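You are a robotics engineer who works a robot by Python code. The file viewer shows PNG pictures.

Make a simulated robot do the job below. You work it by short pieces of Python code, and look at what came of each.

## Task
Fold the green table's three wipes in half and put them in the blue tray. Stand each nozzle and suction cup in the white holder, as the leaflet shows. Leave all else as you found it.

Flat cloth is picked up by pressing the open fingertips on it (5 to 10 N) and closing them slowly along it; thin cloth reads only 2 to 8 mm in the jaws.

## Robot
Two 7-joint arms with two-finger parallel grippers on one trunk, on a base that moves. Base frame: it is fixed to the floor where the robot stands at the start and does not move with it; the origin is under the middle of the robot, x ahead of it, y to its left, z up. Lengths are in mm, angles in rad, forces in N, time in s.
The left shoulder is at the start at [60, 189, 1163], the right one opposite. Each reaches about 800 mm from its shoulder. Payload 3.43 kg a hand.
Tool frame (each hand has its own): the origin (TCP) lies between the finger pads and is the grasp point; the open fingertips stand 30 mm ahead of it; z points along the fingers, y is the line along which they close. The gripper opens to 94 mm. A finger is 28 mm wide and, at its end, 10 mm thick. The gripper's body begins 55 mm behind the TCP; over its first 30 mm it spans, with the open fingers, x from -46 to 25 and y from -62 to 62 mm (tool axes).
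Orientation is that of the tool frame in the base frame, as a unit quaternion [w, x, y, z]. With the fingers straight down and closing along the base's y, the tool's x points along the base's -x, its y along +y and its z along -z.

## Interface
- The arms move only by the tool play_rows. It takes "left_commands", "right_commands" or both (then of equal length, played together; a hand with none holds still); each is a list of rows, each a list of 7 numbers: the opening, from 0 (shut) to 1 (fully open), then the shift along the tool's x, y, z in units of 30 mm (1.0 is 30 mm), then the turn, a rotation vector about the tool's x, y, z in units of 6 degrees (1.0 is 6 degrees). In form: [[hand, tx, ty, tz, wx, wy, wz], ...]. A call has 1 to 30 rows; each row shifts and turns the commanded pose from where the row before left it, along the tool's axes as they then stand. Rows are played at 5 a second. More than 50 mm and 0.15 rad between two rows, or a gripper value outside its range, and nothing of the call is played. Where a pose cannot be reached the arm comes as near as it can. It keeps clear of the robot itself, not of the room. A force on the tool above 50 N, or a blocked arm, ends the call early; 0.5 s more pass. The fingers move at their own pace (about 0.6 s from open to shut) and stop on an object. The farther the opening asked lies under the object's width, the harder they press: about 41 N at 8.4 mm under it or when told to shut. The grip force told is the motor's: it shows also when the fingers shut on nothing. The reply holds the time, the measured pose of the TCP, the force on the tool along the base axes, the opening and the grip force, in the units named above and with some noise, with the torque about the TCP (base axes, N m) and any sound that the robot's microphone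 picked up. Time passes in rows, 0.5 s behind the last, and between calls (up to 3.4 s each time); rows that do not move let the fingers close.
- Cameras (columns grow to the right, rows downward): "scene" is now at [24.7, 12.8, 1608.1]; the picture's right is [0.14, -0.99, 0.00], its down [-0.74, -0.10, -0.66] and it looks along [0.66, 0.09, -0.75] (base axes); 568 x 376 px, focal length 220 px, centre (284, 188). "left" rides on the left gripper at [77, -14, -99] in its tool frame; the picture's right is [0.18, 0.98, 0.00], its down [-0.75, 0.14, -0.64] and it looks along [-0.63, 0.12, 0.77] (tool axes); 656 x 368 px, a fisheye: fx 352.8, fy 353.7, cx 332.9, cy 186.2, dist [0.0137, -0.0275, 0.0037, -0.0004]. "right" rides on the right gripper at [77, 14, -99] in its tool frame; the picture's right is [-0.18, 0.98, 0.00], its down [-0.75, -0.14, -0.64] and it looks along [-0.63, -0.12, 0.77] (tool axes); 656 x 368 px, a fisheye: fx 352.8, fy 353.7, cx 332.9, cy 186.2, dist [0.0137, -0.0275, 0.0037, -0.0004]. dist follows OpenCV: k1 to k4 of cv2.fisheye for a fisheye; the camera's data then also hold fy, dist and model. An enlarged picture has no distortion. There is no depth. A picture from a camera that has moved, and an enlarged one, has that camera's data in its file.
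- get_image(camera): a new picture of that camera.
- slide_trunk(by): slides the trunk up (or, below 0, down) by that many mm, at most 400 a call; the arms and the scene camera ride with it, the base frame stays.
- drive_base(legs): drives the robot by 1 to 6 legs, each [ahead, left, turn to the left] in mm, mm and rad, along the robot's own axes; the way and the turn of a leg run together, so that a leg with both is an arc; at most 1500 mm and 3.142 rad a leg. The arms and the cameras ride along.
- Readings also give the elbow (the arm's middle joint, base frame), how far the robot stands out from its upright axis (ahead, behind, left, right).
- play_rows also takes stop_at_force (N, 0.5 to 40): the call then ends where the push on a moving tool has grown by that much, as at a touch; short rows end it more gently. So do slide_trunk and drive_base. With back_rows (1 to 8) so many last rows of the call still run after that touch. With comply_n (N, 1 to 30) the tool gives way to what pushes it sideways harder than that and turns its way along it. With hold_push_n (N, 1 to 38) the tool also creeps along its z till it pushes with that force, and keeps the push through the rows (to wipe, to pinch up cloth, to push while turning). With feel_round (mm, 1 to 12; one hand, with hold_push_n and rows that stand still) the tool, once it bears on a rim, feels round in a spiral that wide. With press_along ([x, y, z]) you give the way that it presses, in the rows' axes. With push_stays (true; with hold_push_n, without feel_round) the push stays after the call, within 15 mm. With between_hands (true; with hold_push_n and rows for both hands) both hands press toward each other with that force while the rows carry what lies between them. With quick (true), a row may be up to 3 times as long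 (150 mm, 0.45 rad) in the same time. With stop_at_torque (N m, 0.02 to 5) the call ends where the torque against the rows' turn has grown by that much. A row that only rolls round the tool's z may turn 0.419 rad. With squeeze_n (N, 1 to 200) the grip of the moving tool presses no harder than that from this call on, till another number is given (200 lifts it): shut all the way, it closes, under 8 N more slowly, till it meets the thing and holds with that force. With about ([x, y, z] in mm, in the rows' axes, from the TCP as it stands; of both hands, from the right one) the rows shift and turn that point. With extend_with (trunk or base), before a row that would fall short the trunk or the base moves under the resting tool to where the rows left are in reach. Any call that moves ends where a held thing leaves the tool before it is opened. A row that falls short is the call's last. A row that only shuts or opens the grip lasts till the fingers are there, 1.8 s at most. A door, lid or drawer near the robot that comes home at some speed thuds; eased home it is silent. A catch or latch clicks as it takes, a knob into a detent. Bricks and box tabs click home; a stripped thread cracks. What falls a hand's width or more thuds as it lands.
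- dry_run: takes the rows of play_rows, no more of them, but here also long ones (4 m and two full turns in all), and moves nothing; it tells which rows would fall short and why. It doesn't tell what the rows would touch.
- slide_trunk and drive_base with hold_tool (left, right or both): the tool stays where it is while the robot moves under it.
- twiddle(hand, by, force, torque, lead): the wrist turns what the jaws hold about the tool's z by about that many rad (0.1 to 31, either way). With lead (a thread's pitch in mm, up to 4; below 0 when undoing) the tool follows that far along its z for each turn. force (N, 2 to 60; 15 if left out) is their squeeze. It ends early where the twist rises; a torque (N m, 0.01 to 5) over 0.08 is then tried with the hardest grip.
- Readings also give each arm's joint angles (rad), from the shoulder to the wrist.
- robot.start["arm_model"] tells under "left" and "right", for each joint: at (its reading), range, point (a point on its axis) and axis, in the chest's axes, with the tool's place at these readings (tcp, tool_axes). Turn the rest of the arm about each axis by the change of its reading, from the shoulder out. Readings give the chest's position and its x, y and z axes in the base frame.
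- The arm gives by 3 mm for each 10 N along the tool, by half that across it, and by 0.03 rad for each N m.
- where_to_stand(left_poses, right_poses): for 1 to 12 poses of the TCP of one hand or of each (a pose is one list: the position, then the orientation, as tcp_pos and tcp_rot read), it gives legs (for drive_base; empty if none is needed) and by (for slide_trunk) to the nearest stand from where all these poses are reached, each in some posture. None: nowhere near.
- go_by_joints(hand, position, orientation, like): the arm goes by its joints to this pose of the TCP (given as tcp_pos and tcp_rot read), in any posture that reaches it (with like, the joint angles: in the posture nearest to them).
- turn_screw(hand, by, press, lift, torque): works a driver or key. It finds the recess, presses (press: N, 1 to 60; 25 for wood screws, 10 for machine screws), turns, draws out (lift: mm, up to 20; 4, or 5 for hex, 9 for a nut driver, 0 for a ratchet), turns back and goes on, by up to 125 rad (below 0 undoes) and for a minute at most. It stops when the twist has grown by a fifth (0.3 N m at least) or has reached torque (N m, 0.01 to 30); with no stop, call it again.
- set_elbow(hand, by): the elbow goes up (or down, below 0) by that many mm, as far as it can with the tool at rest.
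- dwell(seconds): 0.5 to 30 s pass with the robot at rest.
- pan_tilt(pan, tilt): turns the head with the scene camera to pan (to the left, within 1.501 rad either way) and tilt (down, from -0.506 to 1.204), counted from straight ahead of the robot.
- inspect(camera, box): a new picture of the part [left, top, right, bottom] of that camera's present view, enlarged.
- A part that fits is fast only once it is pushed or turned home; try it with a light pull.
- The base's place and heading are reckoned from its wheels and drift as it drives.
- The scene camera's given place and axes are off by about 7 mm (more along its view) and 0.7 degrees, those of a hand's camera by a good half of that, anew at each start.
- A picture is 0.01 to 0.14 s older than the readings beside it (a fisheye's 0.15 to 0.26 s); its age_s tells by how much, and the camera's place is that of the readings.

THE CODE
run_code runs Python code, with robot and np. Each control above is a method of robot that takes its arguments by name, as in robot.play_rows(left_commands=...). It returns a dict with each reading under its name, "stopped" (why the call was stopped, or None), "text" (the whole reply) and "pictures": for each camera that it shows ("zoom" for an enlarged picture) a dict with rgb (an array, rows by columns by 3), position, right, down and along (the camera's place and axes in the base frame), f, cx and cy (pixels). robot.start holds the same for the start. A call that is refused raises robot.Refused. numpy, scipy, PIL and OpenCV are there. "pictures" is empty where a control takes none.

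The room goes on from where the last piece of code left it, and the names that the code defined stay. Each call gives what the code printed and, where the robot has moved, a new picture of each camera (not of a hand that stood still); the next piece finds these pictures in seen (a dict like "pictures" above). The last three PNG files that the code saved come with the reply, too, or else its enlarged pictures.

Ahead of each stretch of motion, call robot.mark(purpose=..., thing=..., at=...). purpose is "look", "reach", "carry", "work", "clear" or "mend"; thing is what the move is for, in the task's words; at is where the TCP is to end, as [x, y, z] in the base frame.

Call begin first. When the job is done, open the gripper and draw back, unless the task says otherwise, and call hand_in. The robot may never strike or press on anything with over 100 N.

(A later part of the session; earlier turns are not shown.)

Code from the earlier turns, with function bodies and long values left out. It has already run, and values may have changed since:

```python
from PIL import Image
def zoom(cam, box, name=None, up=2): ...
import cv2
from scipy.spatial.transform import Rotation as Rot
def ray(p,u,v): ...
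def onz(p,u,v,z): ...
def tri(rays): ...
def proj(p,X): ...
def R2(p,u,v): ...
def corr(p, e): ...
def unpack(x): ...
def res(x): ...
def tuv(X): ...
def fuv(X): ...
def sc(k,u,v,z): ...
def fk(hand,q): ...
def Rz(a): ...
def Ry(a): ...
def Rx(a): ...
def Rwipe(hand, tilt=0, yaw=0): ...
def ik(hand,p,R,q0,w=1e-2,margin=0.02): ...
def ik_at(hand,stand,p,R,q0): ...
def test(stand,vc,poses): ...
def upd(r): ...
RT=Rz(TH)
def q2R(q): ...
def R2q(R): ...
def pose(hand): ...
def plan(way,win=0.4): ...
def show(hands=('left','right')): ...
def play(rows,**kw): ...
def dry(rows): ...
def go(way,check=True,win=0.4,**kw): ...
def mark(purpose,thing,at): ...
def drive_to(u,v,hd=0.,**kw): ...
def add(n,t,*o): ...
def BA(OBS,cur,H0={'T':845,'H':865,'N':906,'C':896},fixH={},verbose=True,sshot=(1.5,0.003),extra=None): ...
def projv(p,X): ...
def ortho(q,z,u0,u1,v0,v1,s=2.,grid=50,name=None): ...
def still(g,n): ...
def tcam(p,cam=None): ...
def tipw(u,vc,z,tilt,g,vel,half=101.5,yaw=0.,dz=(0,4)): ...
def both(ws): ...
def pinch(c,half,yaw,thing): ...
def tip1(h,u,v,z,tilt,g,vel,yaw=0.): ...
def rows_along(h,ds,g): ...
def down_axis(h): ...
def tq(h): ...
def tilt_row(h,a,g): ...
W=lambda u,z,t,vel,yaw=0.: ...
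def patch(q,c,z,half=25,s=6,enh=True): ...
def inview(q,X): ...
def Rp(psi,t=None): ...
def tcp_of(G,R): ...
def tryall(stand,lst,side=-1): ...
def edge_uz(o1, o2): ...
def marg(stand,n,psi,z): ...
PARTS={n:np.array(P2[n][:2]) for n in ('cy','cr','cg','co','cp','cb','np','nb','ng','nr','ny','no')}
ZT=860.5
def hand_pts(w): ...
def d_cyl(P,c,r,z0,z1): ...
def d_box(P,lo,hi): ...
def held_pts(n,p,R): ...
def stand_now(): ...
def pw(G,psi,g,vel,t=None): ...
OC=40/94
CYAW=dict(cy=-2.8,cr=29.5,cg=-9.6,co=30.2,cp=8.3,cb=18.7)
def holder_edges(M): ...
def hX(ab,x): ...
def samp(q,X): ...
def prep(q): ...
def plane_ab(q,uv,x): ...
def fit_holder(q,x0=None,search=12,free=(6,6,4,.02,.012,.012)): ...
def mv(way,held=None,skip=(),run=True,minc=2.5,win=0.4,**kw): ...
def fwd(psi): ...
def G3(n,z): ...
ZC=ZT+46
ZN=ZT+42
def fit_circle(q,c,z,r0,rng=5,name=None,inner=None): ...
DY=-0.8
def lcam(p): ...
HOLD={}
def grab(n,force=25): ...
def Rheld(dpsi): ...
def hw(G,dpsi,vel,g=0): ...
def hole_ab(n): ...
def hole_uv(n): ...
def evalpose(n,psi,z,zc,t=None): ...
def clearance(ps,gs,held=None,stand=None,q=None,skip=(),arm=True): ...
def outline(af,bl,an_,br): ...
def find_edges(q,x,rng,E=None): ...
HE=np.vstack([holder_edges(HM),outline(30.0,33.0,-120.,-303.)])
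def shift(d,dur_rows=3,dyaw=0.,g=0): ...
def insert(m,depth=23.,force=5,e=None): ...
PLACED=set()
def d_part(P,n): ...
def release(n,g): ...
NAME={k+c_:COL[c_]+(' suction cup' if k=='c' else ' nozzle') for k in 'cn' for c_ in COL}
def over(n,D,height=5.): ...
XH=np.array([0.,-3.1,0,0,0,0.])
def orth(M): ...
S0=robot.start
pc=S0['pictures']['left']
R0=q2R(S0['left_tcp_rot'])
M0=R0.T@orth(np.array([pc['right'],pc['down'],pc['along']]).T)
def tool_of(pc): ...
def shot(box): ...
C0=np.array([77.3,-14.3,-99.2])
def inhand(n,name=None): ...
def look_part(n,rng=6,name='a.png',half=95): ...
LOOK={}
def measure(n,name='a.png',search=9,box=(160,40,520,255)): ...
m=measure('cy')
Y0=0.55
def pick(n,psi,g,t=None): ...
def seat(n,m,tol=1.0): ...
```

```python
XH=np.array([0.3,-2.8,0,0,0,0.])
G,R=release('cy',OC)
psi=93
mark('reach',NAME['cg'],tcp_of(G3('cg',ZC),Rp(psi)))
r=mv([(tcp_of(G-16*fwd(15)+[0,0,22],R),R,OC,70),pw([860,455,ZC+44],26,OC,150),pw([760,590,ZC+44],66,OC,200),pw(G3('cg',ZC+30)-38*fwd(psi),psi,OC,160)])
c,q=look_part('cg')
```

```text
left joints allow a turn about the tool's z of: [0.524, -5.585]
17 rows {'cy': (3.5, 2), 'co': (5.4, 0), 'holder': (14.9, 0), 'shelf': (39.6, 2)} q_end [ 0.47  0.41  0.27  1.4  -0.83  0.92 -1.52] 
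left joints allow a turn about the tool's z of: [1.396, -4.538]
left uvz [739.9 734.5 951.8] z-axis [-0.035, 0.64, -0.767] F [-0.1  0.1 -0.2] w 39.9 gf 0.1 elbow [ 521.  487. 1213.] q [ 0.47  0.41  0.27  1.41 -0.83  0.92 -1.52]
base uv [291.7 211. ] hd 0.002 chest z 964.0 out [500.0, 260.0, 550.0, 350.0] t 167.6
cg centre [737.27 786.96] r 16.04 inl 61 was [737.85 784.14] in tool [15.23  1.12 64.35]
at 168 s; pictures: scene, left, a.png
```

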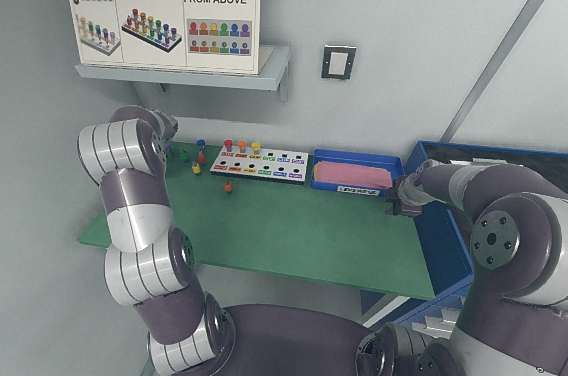

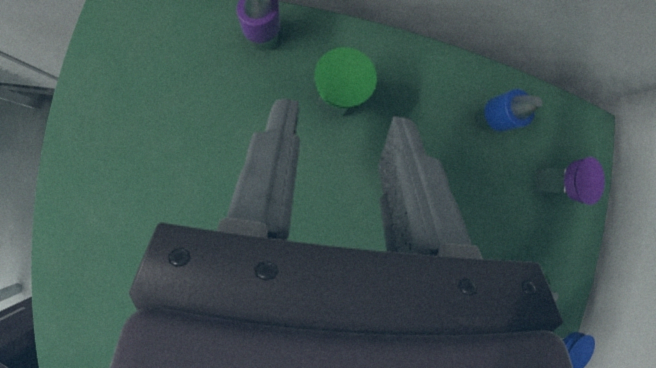

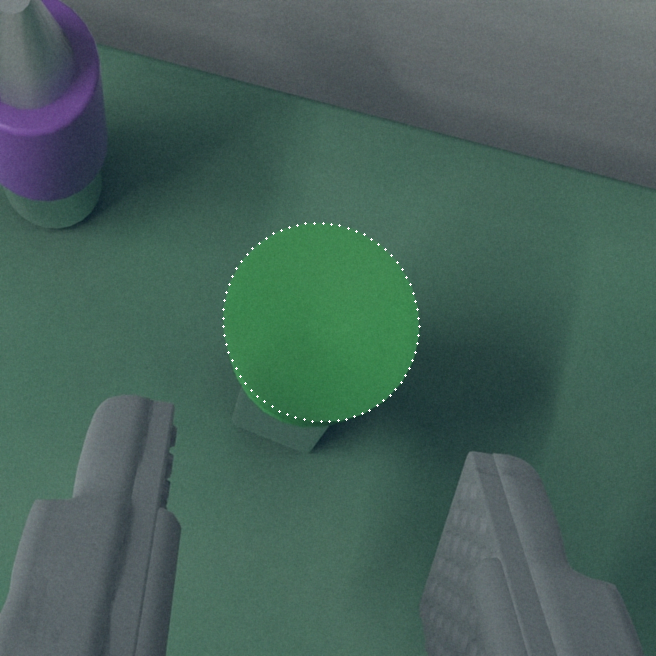

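```python
a_,b_=onz(q,233,423,ZT),onz(q,310,453,ZT);print('yaw check',np.degrees(np.arctan2(*(b_-a_)[[1,0]])),np.linalg.norm(b_-a_))
PARTS['cg']=c
pick('cg',psi,OC)
D=-0.85-CYAW['cg']-90;Gh=over('cg',D)
mark('carry',NAME['cg'],tcp_of(Gh-[0,0,19],Rheld(D)))
r=mv([hw(G3('cg',ZC+12),0,45),hw([735,715,ZC+38],-10,140),hw([765,570,ZC+40],-42,200),hw([860,450,ZC+38],-70,200),hw(Gh+[-30,2,5],D,160),hw(Gh,D,60)],held='cg')
HOLD['t'],_=inhand('cg');m=measure('cg');d=seat('cg',m)
```

```text
yaw check -9.479381084761199 17.307312783974425
6 rows {'cg': (4.0, 5), 'np': (16.4, 5), 'shelf': (56.1, 0)} q_end [ 0.55  0.5   0.28  1.35 -0.86  0.84 -1.53] 
left joints allow a turn about the tool's z of: [1.396, -4.712]
left uvz [738.2 773.9 921.7] z-axis [-0.033, 0.641, -0.767] F [-0.4  0.3 -0.1] w 39.9 gf 0.0 elbow [ 533.  512. 1194.] q [ 0.55  0.49  0.28  1.35 -0.86  0.84 -1.53]
base uv [291.8 211.1] hd 0.002 chest z 964.0 out [500.0, 260.0, 590.0, 350.0] t 169.3
cg centre [737.83 785.16] r 16.04 inl 72 was [737.27 786.96] in tool [ 3.   1.2 14.7]
left joints allow a turn about the tool's z of: [1.396, -4.712]
w 30.3 gf 23.1 F [0.29 0.08 0.5 ]
in hand [ 2.74  0.53 14.29] r 15.91 inl 54
20 rows {'held-holder': (4.9, 19), 'cy': (11.4, 19), 'np': (20.5, 0), 'shelf': (32.4, 19)} q_end [-0.13  0.52  0.13  1.43 -0.51  0.44 -2.4 ] 
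left joints allow a turn about the tool's z of: [0.524, -5.585]
left uvz [932.1 366.1 947.7] z-axis [0.631, 0.133, -0.765] F [-0.1  0.2 -0.8] w 30.3 gf 23.2 elbow [ 551.  374. 1209.] q [-0.14  0.51  0.14  1.44 -0.55  0.44 -2.37]
base uv [291.8 211.1] hd 0.002 chest z 964.1 out [670.0, 260.0, 260.0, 350.0] t 174.8
in hand [ 2.73  0.48 14.27] r 15.88 inl 55
hole at [944.41 368.65 883.78] ang [ 0.1   0.27 -1.9 ] n 125 rms 0.19 | foot-hole [-1.85 -0.96] (plumb [-0.2  -0.94] ) height 2.9
left joints allow a turn about the tool's z of: [0.524, -5.585]
hole at [945.15 369.18 883.53] ang [ 0.09  0.31 -1.96] n 124 rms 0.19 | foot-hole [-1.07 -0.68] (plumb [ 0.65 -0.63] ) height 3.1
left joints allow a turn about the tool's z of: [0.698, -5.585]
left uvz [933.9 367.2 929.7] z-axis [0.634, 0.134, -0.762] F [0.2 0.6 3.6] w 30.3 gf 23.3 elbow [ 559.  374. 1202.] q [-0.14  0.52  0.17  1.44 -0.6   0.39 -2.31]
base uv [291.8 211.1] hd 0.002 chest z 964.2 out [680.0, 260.0, 260.0, 350.0] t 177.1
depth below rim 14.7 grip z vs pick 8.1
at 177 s; pictures: scene, left, a.png
```

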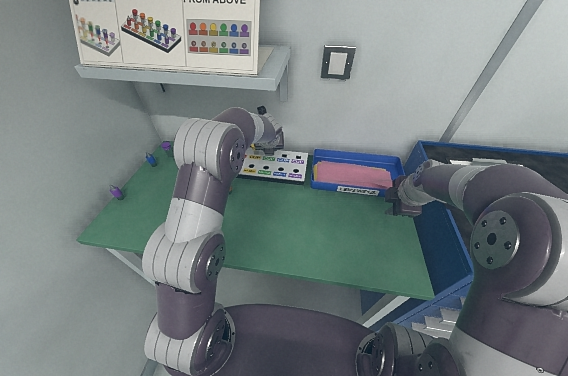

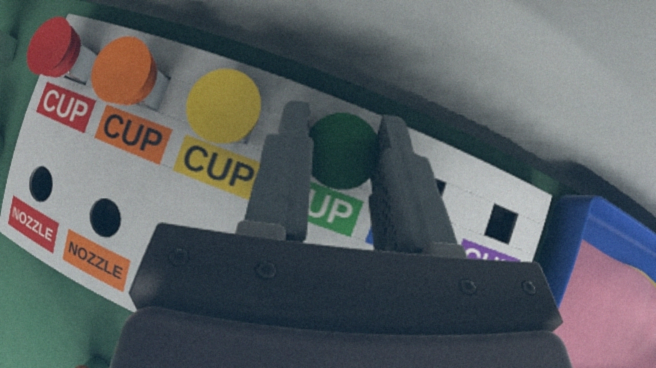

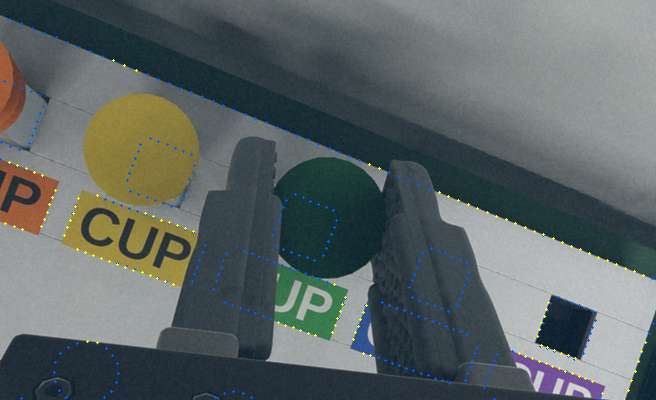

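```python
G,R=release('cg',OC)
psi=47;TB=np.radians(43)
mark('reach',NAME['cb'],tcp_of(G3('cb',ZC),Rp(psi,TB)))
r=mv([(tcp_of(G-16*fwd(12)+[0,0,22],R),R,OC,70),pw([880,400,ZC+40],18,OC,140,TB),pw([885,545,ZC+40],40,OC,180,TB),pw(G3('cb',ZC+30)-34*fwd(psi),psi,OC,110,TB)])
c,q=look_part('cb')
```

```text
left joints allow a turn about the tool's z of: [0.698, -5.585]
14 rows {'cg': (3.6, 1), 'cy': (6.4, 0), 'nr': (6.6, 11), 'holder': (17.7, 0), 'cr': (20.1, 10), 'cb': (23.0, 13), 'shelf': (33.9, 13)} q_end [ 0.22  0.57  0.18  1.28 -0.76  0.59 -2.  ] 
left joints allow a turn about the tool's z of: [1.047, -5.236]
left uvz [914.  605.8 949.5] z-axis [0.461, 0.498, -0.735] F [-0.1 -0.4 -0.1] w 40.4 gf 0.0 elbow [ 567.  448. 1191.] q [ 0.21  0.57  0.17  1.29 -0.76  0.6  -2.01]
base uv [291.7 211. ] hd 0.002 chest z 964.1 out [670.0, 260.0, 430.0, 350.0] t 181.5
cb centre [946.57 639.65] r 16.06 inl 56 was [946.05 639.45] in tool [10.04  1.12 59.73]
at 181 s; pictures: scene, left, a.png
```

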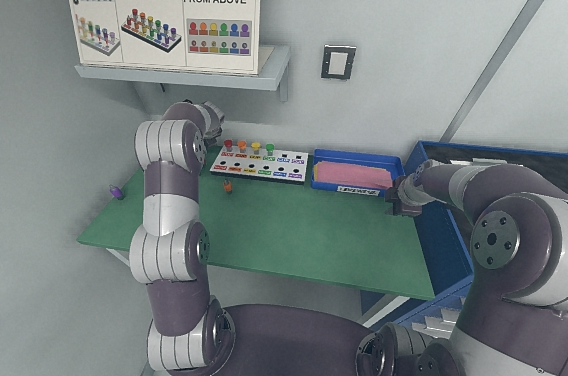

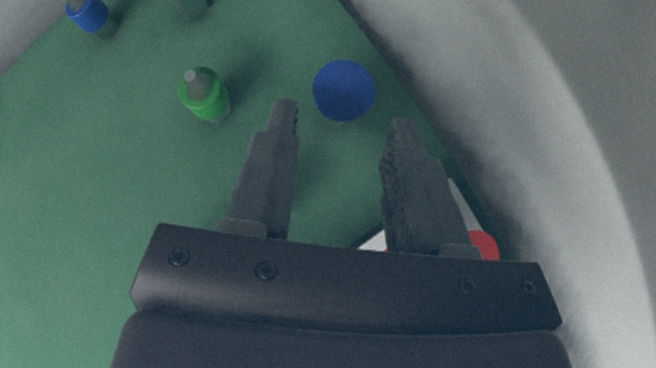

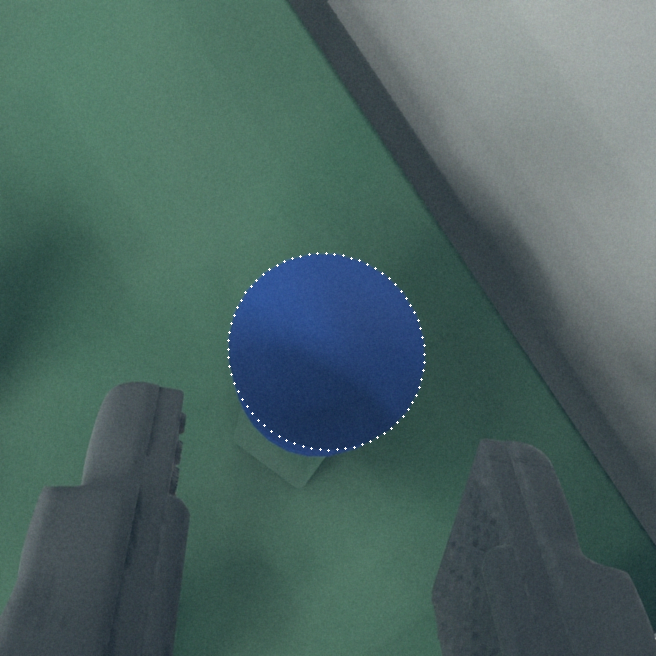

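```python
a_,b_=onz(q,232,443,ZT),onz(q,301,489,ZT);print('yaw check',np.degrees(np.arctan2(*(b_-a_)[[1,0]]))%90,np.linalg.norm(b_-a_))
PARTS['cb']=c
pick('cb',psi,OC,TB)
XH=np.array([1.5,-2.,0,0,0,0.])
D=-0.85-CYAW['cb'];Gh=over('cb',D)
mark('carry',NAME['cb'],tcp_of(Gh-[0,0,19],Rheld(D)))
r=mv([hw(G3('cb',ZC+14),0,45),hw([935,605,ZC+40],0,90),hw([892,555,ZC+40],-4,130),hw([888,345,ZC+38],-17,190),hw(Gh+[-24,-8,5],D,130),hw(Gh,D,60)],held='cb')
HOLD['t'],_=inhand('cb');m=measure('cb');d=seat('cb',m)
```

```text
yaw check 21.53577528763023 17.245734865844035
6 rows {'cb': (4.0, 5), 'nr': (15.1, 5), 'wall': (19.9, 5), 'cr': (21.3, 5), 'shelf': (34.9, 0)} q_end [ 0.25  0.72  0.15  1.17 -0.74  0.57 -2.05] 
left joints allow a turn about the tool's z of: [0.873, -5.236]
left uvz [938.  629.  921.3] z-axis [0.465, 0.5, -0.731] F [ 0.  -0.4 -0.1] w 40.4 gf 0.1 elbow [ 591.  463. 1162.] q [ 0.25  0.71  0.15  1.17 -0.74  0.57 -2.05]
base uv [291.8 211.1] hd 0.002 chest z 964.1 out [690.0, 260.0, 460.0, 350.0] t 183.0
cb centre [947.15 639.56] r 15.95 inl 72 was [946.57 639.65] in tool [ 4.61 -0.24 16.81]
left joints allow a turn about the tool's z of: [0.873, -5.236]
w 30.3 gf 23.1 F [ 0.09 -0.7   0.3 ]
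in hand [ 3.94  0.45 15.72] r 15.91 inl 57
19 rows {'held-holder': (5.2, 18), 'cg': (12.2, 18), 'nr': (17.2, 0), 'cr': (18.5, 6), 'wall': (22.1, 0), 'shelf': (27.2, 5)} q_end [-0.33  0.58  0.19  1.25 -0.83  0.73 -1.8 ] 
left joints allow a turn about the tool's z of: [1.222, -4.887]
left uvz [931.8 309.1 947.7] z-axis [0.606, 0.322, -0.727] F [ 0.  -0.5 -0.5] w 30.3 gf 23.7 elbow [ 562.  328. 1187.] q [-0.34  0.57  0.2   1.26 -0.85  0.73 -1.78]
base uv [291.7 211. ] hd 0.002 chest z 964.1 out [680.0, 260.0, 270.0, 350.0] t 188.1
in hand [ 3.96  0.54 15.74] r 15.93 inl 58
hole at [944.13 314.8  883.87] ang [ 0.    0.03 -1.47] n 121 rms 0.15 | foot-hole [-0.99  0.39] (plumb [0.2  0.11] ) height 3.4
left joints allow a turn about the tool's z of: [1.222, -4.887]
left uvz [932.5 308.3 929.3] z-axis [0.609, 0.32, -0.726] F [0.6 0.4 3.2] w 30.3 gf 23.7 elbow [ 567.  326. 1181.] q [-0.34  0.59  0.23  1.27 -0.9   0.7  -1.72]
base uv [291.8 211.1] hd 0.002 chest z 964.2 out [680.0, 260.0, 270.0, 350.0] t 189.9
depth below rim 15.0 grip z vs pick 8.1
at 190 s; pictures: scene, left, a.png
```

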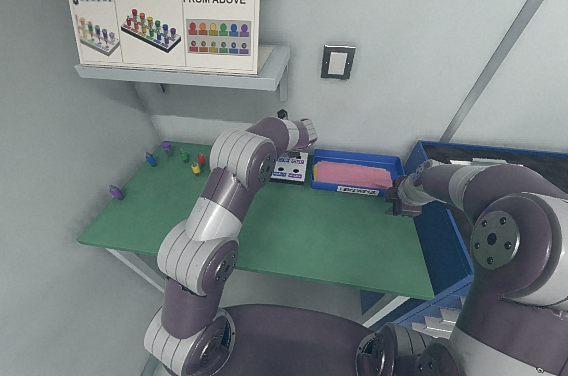

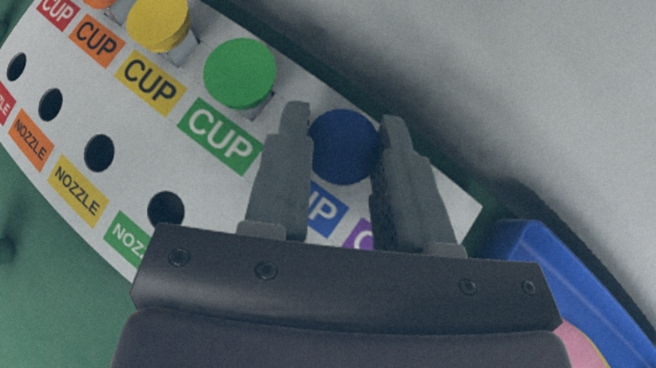

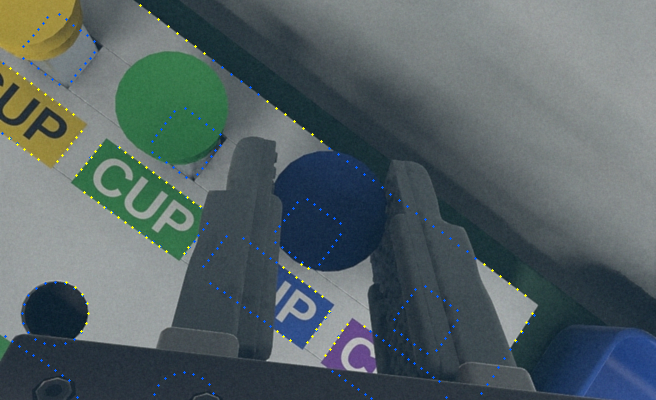

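```python
G,R=release('cb',OC)
psi=40;TP=np.radians(46)
mark('reach',NAME['cp'],tcp_of(G3('cp',ZC),Rp(psi,TP)))
r=mv([(tcp_of(G-16*fwd(28)+[0,0,22],R),R,OC,70),pw([870,345,ZC+44],28,OC,140,TP),pw([800,590,ZC+48],38,OC,200,TP),pw([825,705,ZC+46],42,OC,190,TP),pw(G3('cp',ZC+32)-34*fwd(psi),psi,OC,110,TP)])
c,q=look_part('cp')
```

```text
left joints allow a turn about the tool's z of: [1.222, -4.887]
20 rows {'cb': (2.8, 0), 'cg': (4.4, 0), 'ng': (14.7, 17), 'ny': (15.2, 13), 'holder': (16.0, 0), 'cp': (24.4, 19), 'shelf': (57.0, 1)} q_end [ 0.53  0.66 -0.01  1.44 -0.44  0.29 -2.6 ] 
left joints allow a turn about the tool's z of: [0.349, -5.76]
left uvz [875.1 733.1 951.5] z-axis [0.55, 0.458, -0.698] F [0.  0.2 0.2] w 40.4 gf 0.0 elbow [ 542.  511. 1198.] q [ 0.52  0.67 -0.05  1.46 -0.43  0.29 -2.61]
base uv [291.7 211. ] hd 0.002 chest z 964.1 out [630.0, 260.0, 560.0, 350.0] t 194.9
cp centre [912.53 762.8 ] r 16.03 inl 64 was [910.6  763.17] in tool [ 6.01  1.36 62.33]
at 195 s; pictures: scene, left, a.png
```

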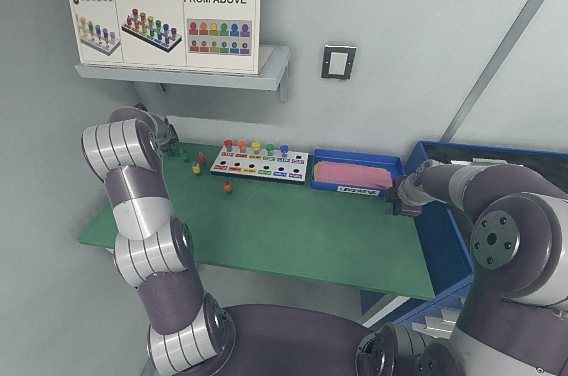

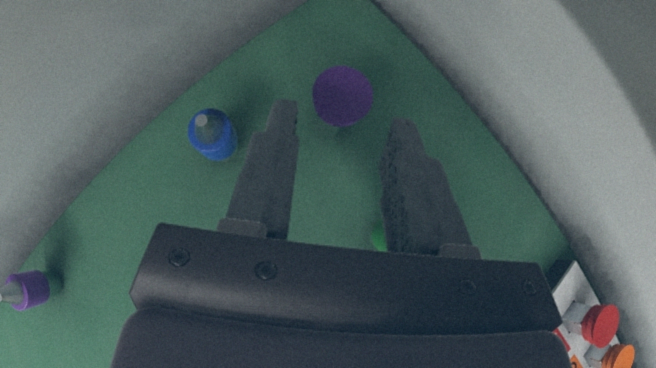

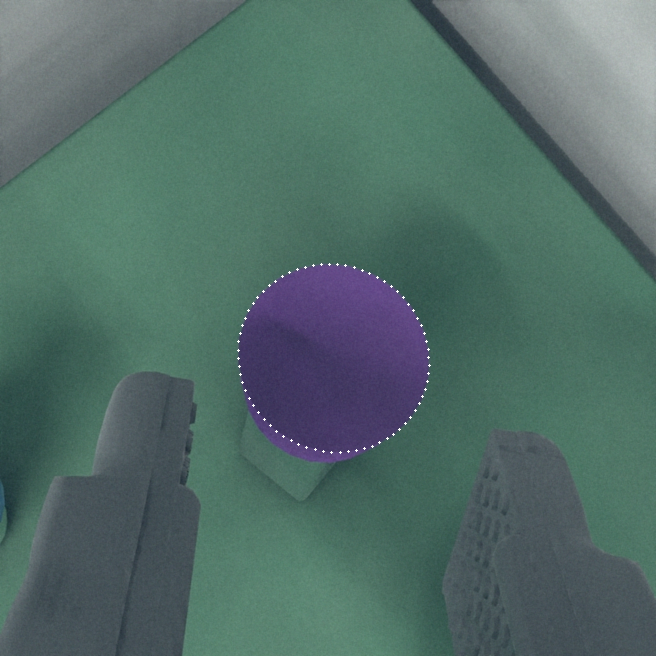

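```python
a_,b_=onz(q,238,452,ZT),onz(q,303,503,ZT);yc=np.degrees(np.arctan2(*(b_-a_)[[1,0]]))%90;print('yaw check',yc,np.linalg.norm(b_-a_))
PARTS['cp']=c
if abs(yc-CYAW['cp'])<4: CYAW['cp']=.65*CYAW['cp']+.35*yc
pick('cp',psi,OC,TP)
XH=np.array([2.2,-2.3,0,0,0,0.])
D=-0.85-CYAW['cp'];Gh=over('cp',D,6.5)
mark('carry',NAME['cp'],tcp_of(Gh-[0,0,20],Rheld(D)))
r=mv([hw(G3('cp',ZC+14),0,45),hw([835,738,ZC+42],2,120),hw([770,665,ZC+42],2,170),hw([775,585,ZC+42],0,180),hw([860,480,ZC+42],-4,200),hw([888,285,ZC+38],D,190),hw(Gh+[-24,-8,4],D,130),hw(Gh,D,60)],held='cp')
HOLD['t'],_=inhand('cp');m=measure('cp');d=seat('cp',m)
```

```text
yaw check 9.642935411063007 17.46963658085568
6 rows {'cp': (4.0, 5), 'ng': (16.1, 5), 'nb': (22.8, 5), 'shelf': (61.4, 0)} q_end [ 0.53  0.83 -0.06  1.3  -0.41  0.3  -2.63] 
left joints allow a turn about the tool's z of: [0.349, -5.76]
left uvz [901.6 753.6 920.2] z-axis [0.553, 0.463, -0.693] F [0.1 0.  0.5] w 40.4 gf 0.1 elbow [ 568.  529. 1164.] q [ 0.53  0.82 -0.06  1.31 -0.42  0.29 -2.62]
base uv [291.8 211.1] hd 0.002 chest z 964.1 out [660.0, 260.0, 580.0, 350.0] t 196.7
cp centre [911.27 762.19] r 15.96 inl 72 was [912.53 762.8 ] in tool [ 3.98 -0.17 15.58]
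left joints allow a turn about the tool's z of: [0.349, -5.76]
w 30.3 gf 22.3 F [-0.05  0.19  0.5 ]
in hand [ 4.12  0.46 15.41] r 15.98 inl 56
25 rows {'held-holder': (6.3, 24), 'cb': (12.4, 24), 'ng': (18.0, 0), 'nb': (19.6, 3), 'ny': (23.4, 10), 'shelf': (63.2, 16)} q_end [-0.46  0.61  0.32  1.03 -0.89  0.89 -1.68] 
left joints allow a turn about the tool's z of: [1.222, -4.712]
left uvz [933.9 255.1 949.1] z-axis [0.626, 0.365, -0.689] F [-0.1 -0.  -0.1] w 30.3 gf 22.0 elbow [ 569.  296. 1166.] q [-0.46  0.65  0.23  1.09 -0.9   0.88 -1.65]
base uv [291.8 211.1] hd 0.002 chest z 964.1 out [680.0, 260.0, 280.0, 350.0] t 204.1
in hand [ 4.16  0.52 15.45] r 15.99 inl 47
hole at [944.47 262.18 884.01] ang [-0.04 -0.09 -1.58] n 111 rms 0.08 | foot-hole [ 1.12 -0.82] (plumb [ 2.41 -0.84] ) height 5.8
left joints allow a turn about the tool's z of: [1.396, -4.712]
hole at [943.   261.97 882.09] ang [-0.03  0.04 -1.5 ] n 111 rms 0.11 | foot-hole [0.79 0.67] (plumb [1.98 0.7 ] ) height 4.6
left joints allow a turn about the tool's z of: [1.396, -4.712]
hole at [943.78 260.82 883.84] ang [-0.02 -0.05 -1.47] n 111 rms 0.08 | foot-hole [-1.08  0.54] (plumb [0.1  0.54] ) height 1.3
left joints allow a turn about the tool's z of: [1.396, -4.712]
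hole at [944.71 260.24 883.77] ang [ 0.   -0.03 -1.4 ] n 109 rms 0.09 | foot-hole [-1.15  0.74] (plumb [-0.01  0.77] ) height 1.2
Traceback (most recent call last):
  File "code90", line 10, in <module>
    HOLD['t'],_=inhand('cp');m=measure('cp');d=seat('cp',m)
                                               ~~~~^^^^^^^^
  File "code84", line 16, in seat
    else: raise RuntimeError('not centred')
          ^^^^^^^^^^^^^^^^^^^^^^^^^^^^^^^^^
RuntimeError: not centred
at 206 s; pictures: scene, left, a.png
```

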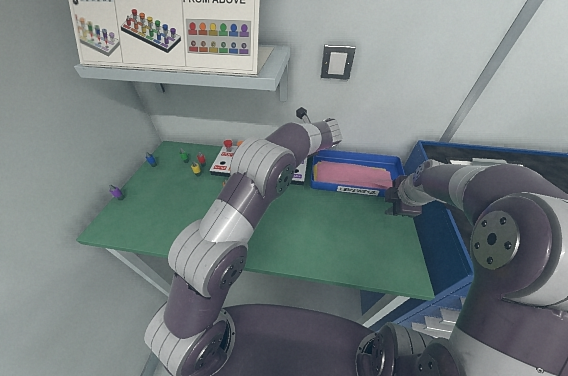

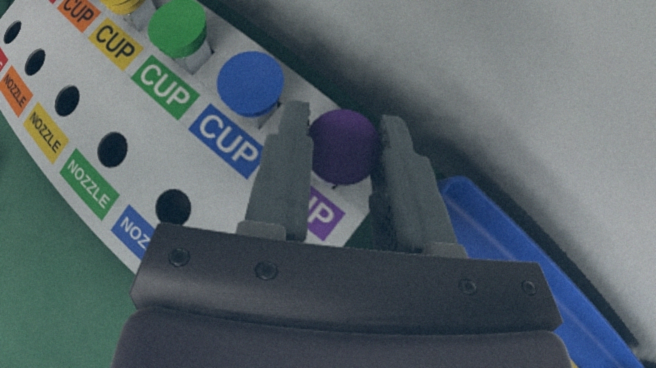

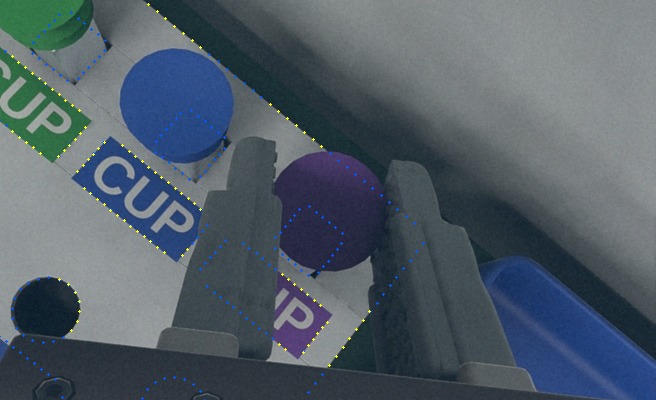

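```python
m=measure('cp',search=4)
e=(m['e1']+m['e2'])/2;print(e)
assert np.hypot(*e[:2])<1.4
def insert(m,depth=17.,force=4,e=None):
    z0=pose('left')[0][2];first=float(np.clip(m['h']-2.5,0,3));tot=m['h']+depth-first
    rows=shift([-e[0],-e[1],-first],1)+(still(0,1) if np.hypot(*e[:2])>1.2 else [])+shift([0,0,-tot],int(np.ceil(tot/3.2)))
    r=play({'left':rows},stop_at_force=force);show(['left'])
    d=z0-pose('left')[0][2]-m['h'];print('depth below rim %.1f'%d,'grip z vs pick %.1f'%((pose('left')[0]+20*pose('left')[1][:,2])[2]-HOLD['zg']));return d
d=insert(m,e=e)
```

```text
hole at [944.71 260.25 883.74] ang [ 0.01 -0.01 -1.43] n 109 rms 0.09 | foot-hole [-1.15  0.73] (plumb [0.01 0.79] ) height 1.2
[-0.57  0.76 -0.01]
STOPPED: stopped in row 7 (left hand): the force on the tool changed by as much as was asked; the commanded pose now lies on the row's line, as far along as the tool got
left joints allow a turn about the tool's z of: [1.396, -4.712] | stopped in row 7 (left hand): the force on the tool changed by as much as was asked; the commanded pose now lies on the row's line, as far along as the tool got
left uvz [932.5 254.  928.2] z-axis [0.626, 0.365, -0.689] F [ 0.5 -0.2  0.3] w 30.3 gf 22.4 elbow [ 572.  293. 1159.] q [-0.46  0.65  0.26  1.11 -0.94  0.84 -1.59]
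base uv [291.8 211.1] hd 0.002 chest z 964.1 out [680.0, 260.0, 280.0, 350.0] t 208.7
depth below rim 15.1 grip z vs pick 8.1
at 209 s; pictures: scene, left, a.png
```

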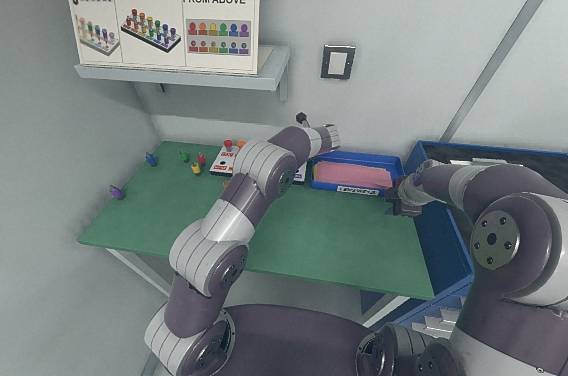

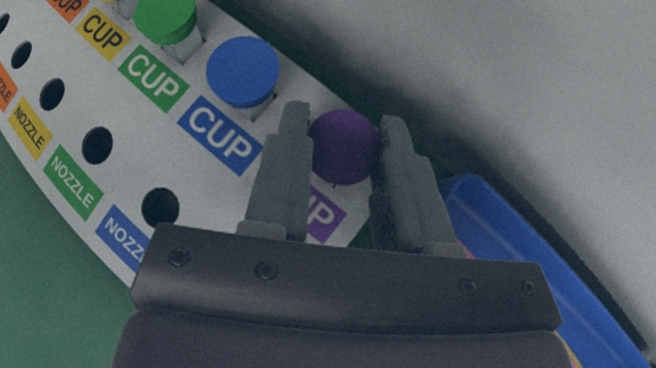

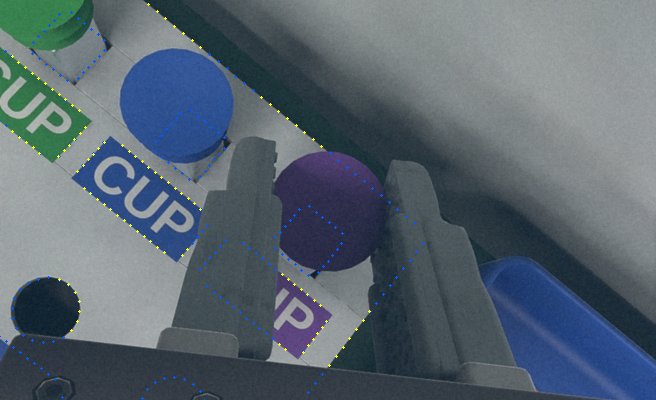

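```python
ZN=ZT+38;ON=33/94
def held_pts(n,p,R):
    G=p+20*R[:,2];zg=46 if n[0]=='c' else 38
    prof=[(0,12.7),(18,12.7),(36,14),(52,16)] if n[0]=='c' else [(0,10),(22,12),(43,12),(62,3)]
    return np.array([G+[r*np.cos(a),r*np.sin(a),z-zg] for z,r in prof for a in np.arange(12)*np.pi/6])
G,R=release('cp',OC)
psi=25
mark('reach',NAME['no'],tcp_of(G3('no',ZN),Rp(psi)))
r=mv([(tcp_of(G-16*fwd(30)+[0,0,22],R),R,OC,70),pw([870,275,ZN+50],28,ON,140,np.radians(44)),pw([745,400,ZN+48],psi,ON,190),pw(G3('no',ZN+32)-30*fwd(psi),psi,ON,110)])
q,p,R=shot([270,30,420,180]);Image.fromarray(q['rgb'].astype(np.uint8)).save('b.png')
for z,r0 in ((43,12),(43,7.5),(62,2.7)): print(z,r0,fit_circle(q,PARTS['no'],ZT+z,r0,3))
s=zoom('scene',[205,125,315,198],'c.png')
```

```text
left joints allow a turn about the tool's z of: [1.396, -4.712]
14 rows {'cp': (3.2, 1), 'cb': (3.5, 0), 'no': (16.3, 12), 'holder': (17.4, 0), 'shelf': (80.7, 6)} q_end [ 0.   -0.26  0.49  2.12 -1.07  0.31 -1.76] 
left joints allow a turn about the tool's z of: [1.396, -4.887]
left uvz [719.2 457.4 946.6] z-axis [0.579, 0.27, -0.77] F [0.4 0.1 0.1] w 34.4 gf 0.0 elbow [ 382.  402. 1269.] q [ 0.   -0.24  0.46  2.13 -1.08  0.31 -1.74]
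base uv [291.8 211.1] hd 0.002 chest z 967.1 out [470.0, 260.0, 280.0, 350.0] t 212.8
43 12 (array([756.38, 473.29]), np.float64(11.96927126379028), 60)
43 7.5 (array([757.06, 476.28]), np.float64(9.111507787869046), 25)
62 2.7 (array([756.45, 473.39]), np.float64(2.992406597545211), 71)
at 213 s; pictures: scene, left, b.png, c.png
```

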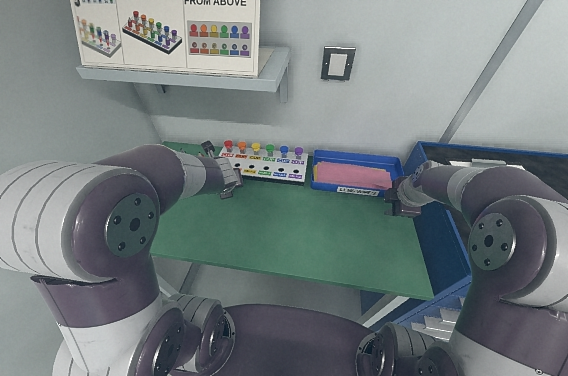

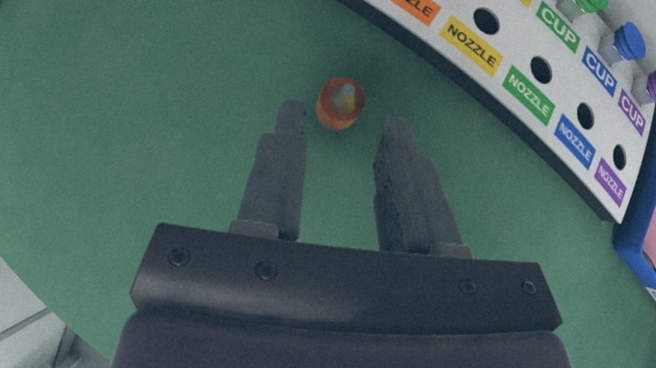

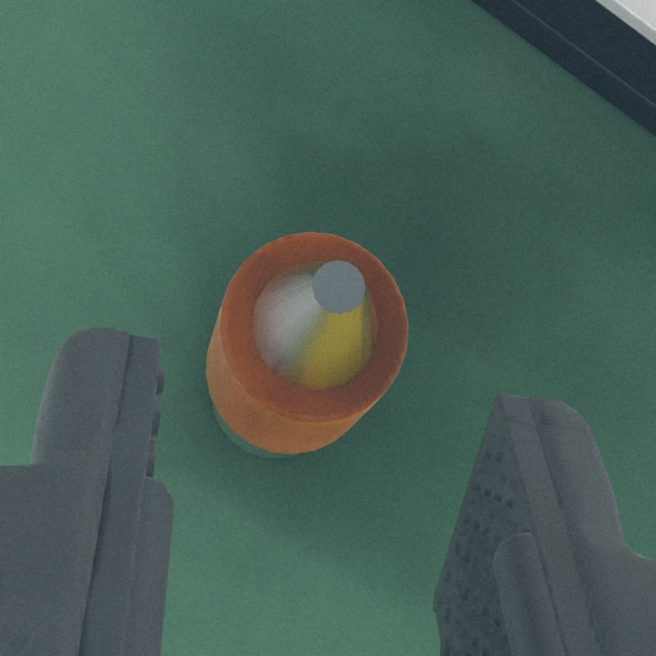

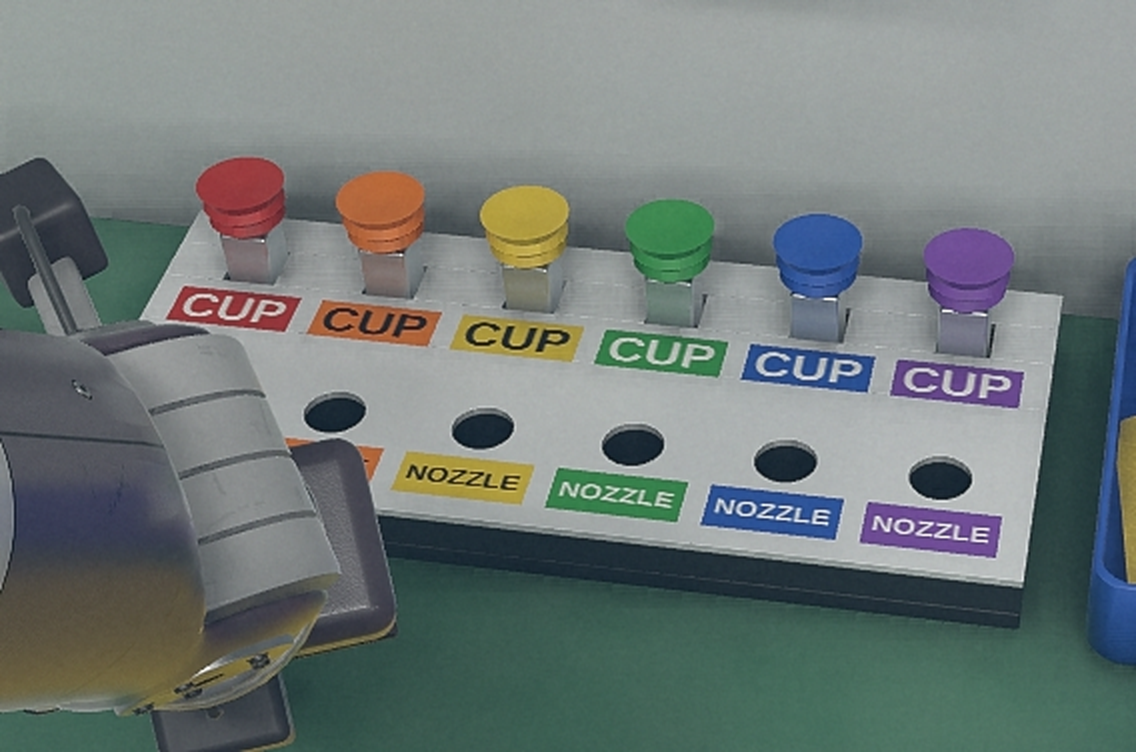

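```python
PARTS['no']=np.array([756.4,473.3])
def tipcheck(n):
    q,p,R=shot([290,90,400,200]);top=p+R@HOLD['t'];c,r_,inl=fit_circle(q,top,top[2]+19,3.,2.)
    print('tip - sleeve',c-top[:2],'r',round(r_,2),inl);return c-top[:2]
pick('no',psi,ON);tipcheck('no')
XH=np.array([0.8,-2.8,0,0,0,0.])
D=-5;Gh=over('no',D,6)
mark('carry',NAME['no'],tcp_of(Gh-[0,0,20],Rheld(D)))
r=mv([hw(G3('no',ZN+14),0,50),hw([790,474,ZN+38],-2,100),hw(Gh+[-18,0,5],D,130),hw(Gh,D,60)],held='no')
HOLD['t'],_=inhand('no','b.png');tipcheck('no');m=measure('no',box=(160,10,520,250))
```

```text
6 rows {'no': (4.5, 5), 'shelf': (112.5, 0)} q_end [ 0.04 -0.23  0.7   1.94 -1.28  0.26 -1.56] 
left joints allow a turn about the tool's z of: [1.92, -4.712]
left uvz [745.  468.  913.5] z-axis [0.584, 0.27, -0.766] F [-0.   0.1  0. ] w 34.4 gf 0.0 elbow [ 425.  404. 1257.] q [ 0.04 -0.14  0.55  2.04 -1.44  0.25 -1.4 ]
base uv [291.8 211.1] hd 0.002 chest z 968.1 out [490.0, 260.0, 290.0, 350.0] t 214.3
no centre [756.48 473.76] r 11.88 inl 66 was [756.4 473.3] in tool [ 3.86 -0.21 16.81]
left joints allow a turn about the tool's z of: [1.92, -4.712]
w 22.6 gf 22.4 F [ 0.17  0.15 -0.1 ]
in hand [ 3.    0.58 15.58] r 11.85 inl 51
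tip - sleeve [ 0.22 -0.12] r 2.99 68
10 rows {'held-holder': (5.7, 9), 'shelf': (65.3, 9)} q_end [ 0.08  0.39  0.03  1.86 -0.74  0.25 -2.2 ] 
left joints allow a turn about the tool's z of: [0.698, -5.585]
left uvz [860.  474.4 942.3] z-axis [0.611, 0.222, -0.76] F [ 0.2  0.1 -0.7] w 22.6 gf 22.1 elbow [ 505.  412. 1248.] q [ 0.07  0.38  0.01  1.88 -0.79  0.25 -2.15]
base uv [291.7 211. ] hd 0.002 chest z 968.0 out [600.0, 260.0, 300.0, 350.0] t 217.6
in hand [ 2.95  0.51 15.53] r 11.83 inl 50
tip - sleeve [ 0.34 -0.17] r 3.23 48
hole at [871.88 477.02 882.31] ang [-0.13 -0.31 -0.  ] n 248 rms 0.18 | foot-hole [-0.71  0.82] (plumb [-0.96  0.47] ) height 7.6
at 218 s; pictures: scene, left, b.png, a.png
```

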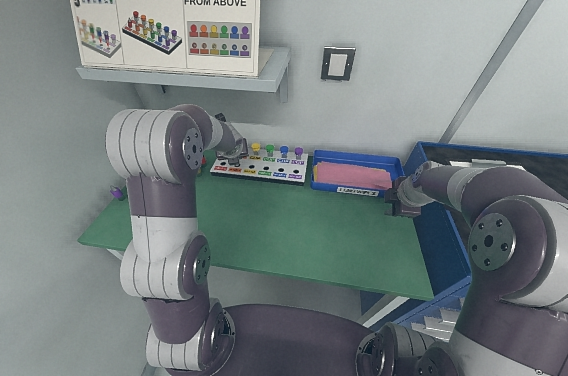

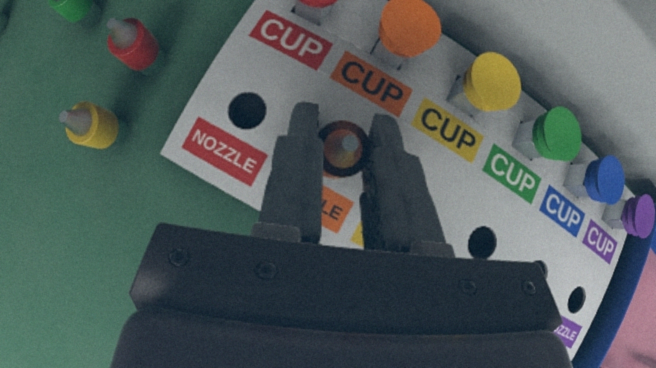

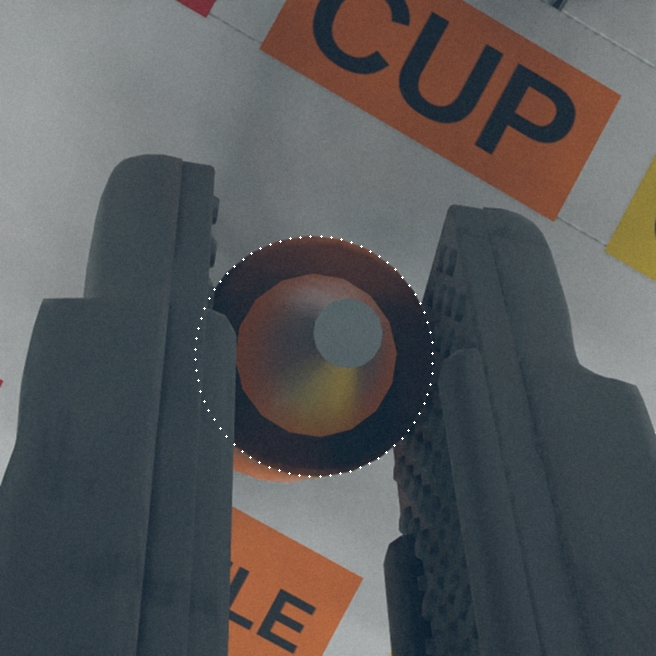

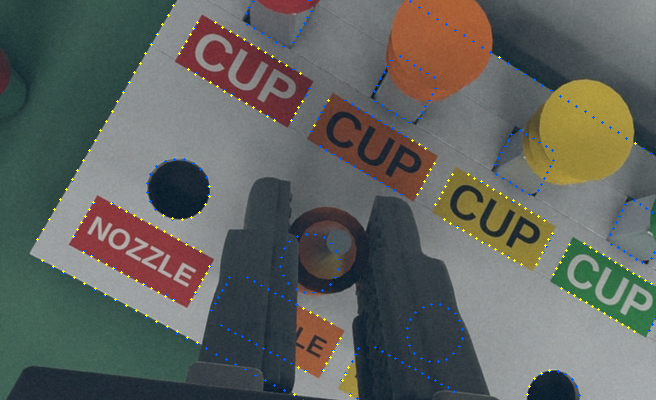

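```python
d=insert(m,e=(m['e1']+m['e2'])/2);t,_=inhand('no');tipcheck('no')
```

```text
STOPPED: stopped in row 8 (left hand): the force on the tool changed by as much as was asked; the commanded pose now lies on the row's line, as far along as the tool got
left joints allow a turn about the tool's z of: [1.047, -5.585] | stopped in row 8 (left hand): the force on the tool changed by as much as was asked; the commanded pose now lies on the row's line, as far along as the tool got
left uvz [860.8 473.1 921.9] z-axis [0.611, 0.22, -0.76] F [0.2 0.1 0.5] w 22.6 gf 22.0 elbow [ 516.  413. 1241.] q [ 0.07  0.38  0.1   1.85 -0.98  0.21 -1.96]
base uv [291.8 211.1] hd 0.002 chest z 968.0 out [600.0, 260.0, 300.0, 350.0] t 219.8
depth below rim 12.8 grip z vs pick 8.5
in hand [ 2.97  0.47 15.55] r 11.82 inl 50
tip - sleeve [ 0.41 -0.03] r 3.25 50
at 220 s; pictures: scene, left, 368_zoom.png, 369_zoom.png
```

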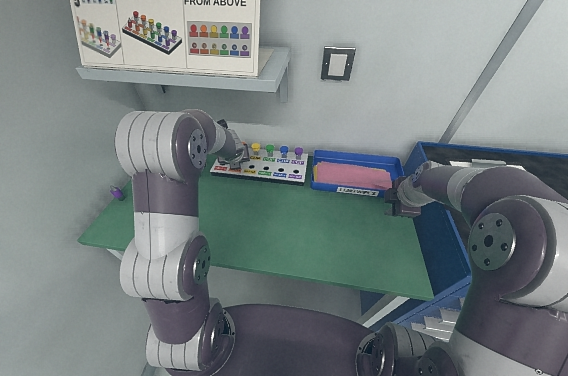

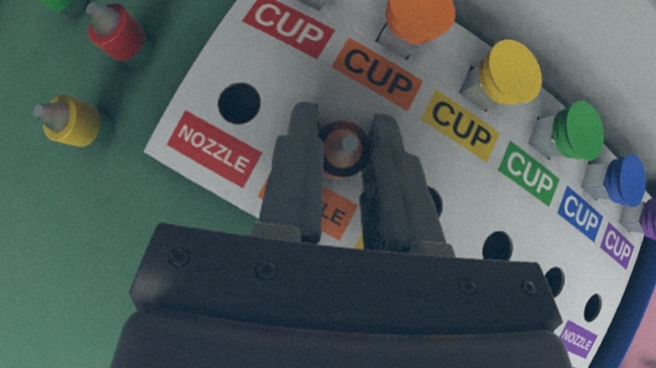

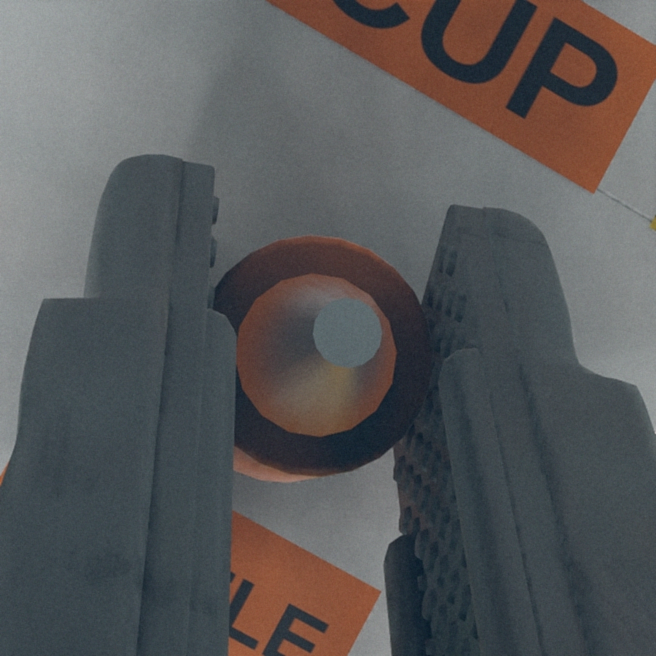

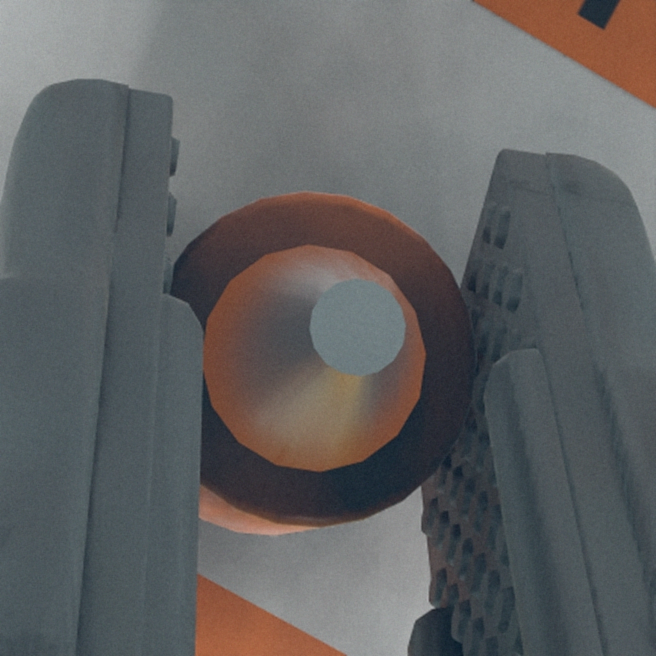

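```python
print(PARTS); print(PLACED); print(NAME)
show(['left'])
zoom('scene',[205,125,315,198],'c.png')
```

```text
{'cy': array([946.46, 423.31]), 'cr': array([948.75, 530.53]), 'cg': array([945.11, 369.1 ]), 'co': array([946.65, 476.93]), 'cp': array([944.92, 260.71]), 'cb': array([944.9 , 314.21]), 'np': array([682.83, 818.  ]), 'nb': array([847.88, 796.13]), 'ng': array([885.74, 686.07]), 'nr': array([876.19, 612.74]), 'ny': array([823.11, 610.21]), 'no': array([756.4, 473.3])}
{'cr', 'cp', 'co', 'cg', 'cb', 'cy'}
{'cr': 'red suction cup', 'co': 'orange suction cup', 'cy': 'yellow suction cup', 'cg': 'green suction cup', 'cb': 'blue suction cup', 'cp': 'purple suction cup', 'nr': 'red nozzle', 'no': 'orange nozzle', 'ny': 'yellow nozzle', 'ng': 'green nozzle', 'nb': 'blue nozzle', 'np': 'purple nozzle'}
left uvz [860.8 473.1 921.9] z-axis [0.611, 0.22, -0.76] F [0.2 0.1 0.5] w 22.6 gf 22.0 elbow [ 516.  413. 1241.] q [ 0.07  0.38  0.1   1.85 -0.98  0.21 -1.96]
base uv [291.8 211.1] hd 0.002 chest z 968.0 out [600.0, 260.0, 300.0, 350.0] t 219.8
at 220 s; pictures: c.png
```

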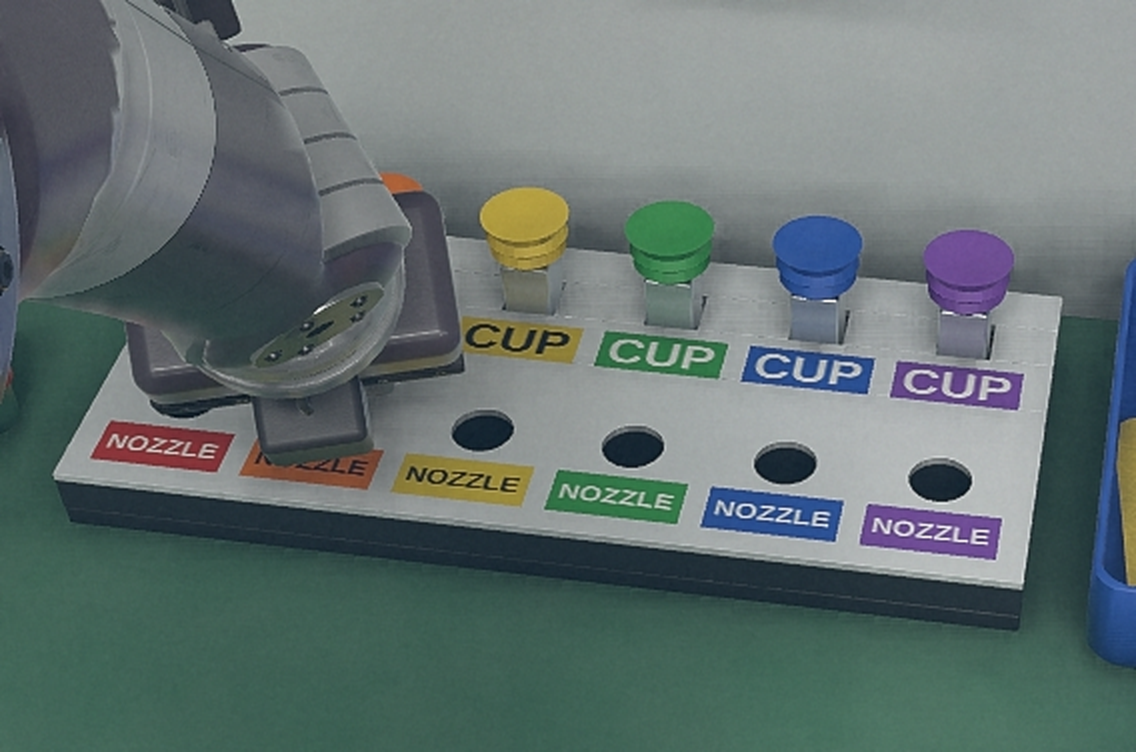

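```python
print(HOLD)
zoom('scene',[100,90,330,230],'c.png')
```

```text
{'n': 'no', 'R': array([[ 0.69,  0.42,  0.58],
       [ 0.32, -0.91,  0.27],
       [ 0.64,  0.  , -0.77]]), 'dz': np.float64(5.315805802700311), 'down': array([-0.64, -0.  ,  0.77]), 'zg': np.float64(898.1841941972997), 't': array([ 2.95,  0.51, 15.53])}
at 220 s; pictures: c.png
```

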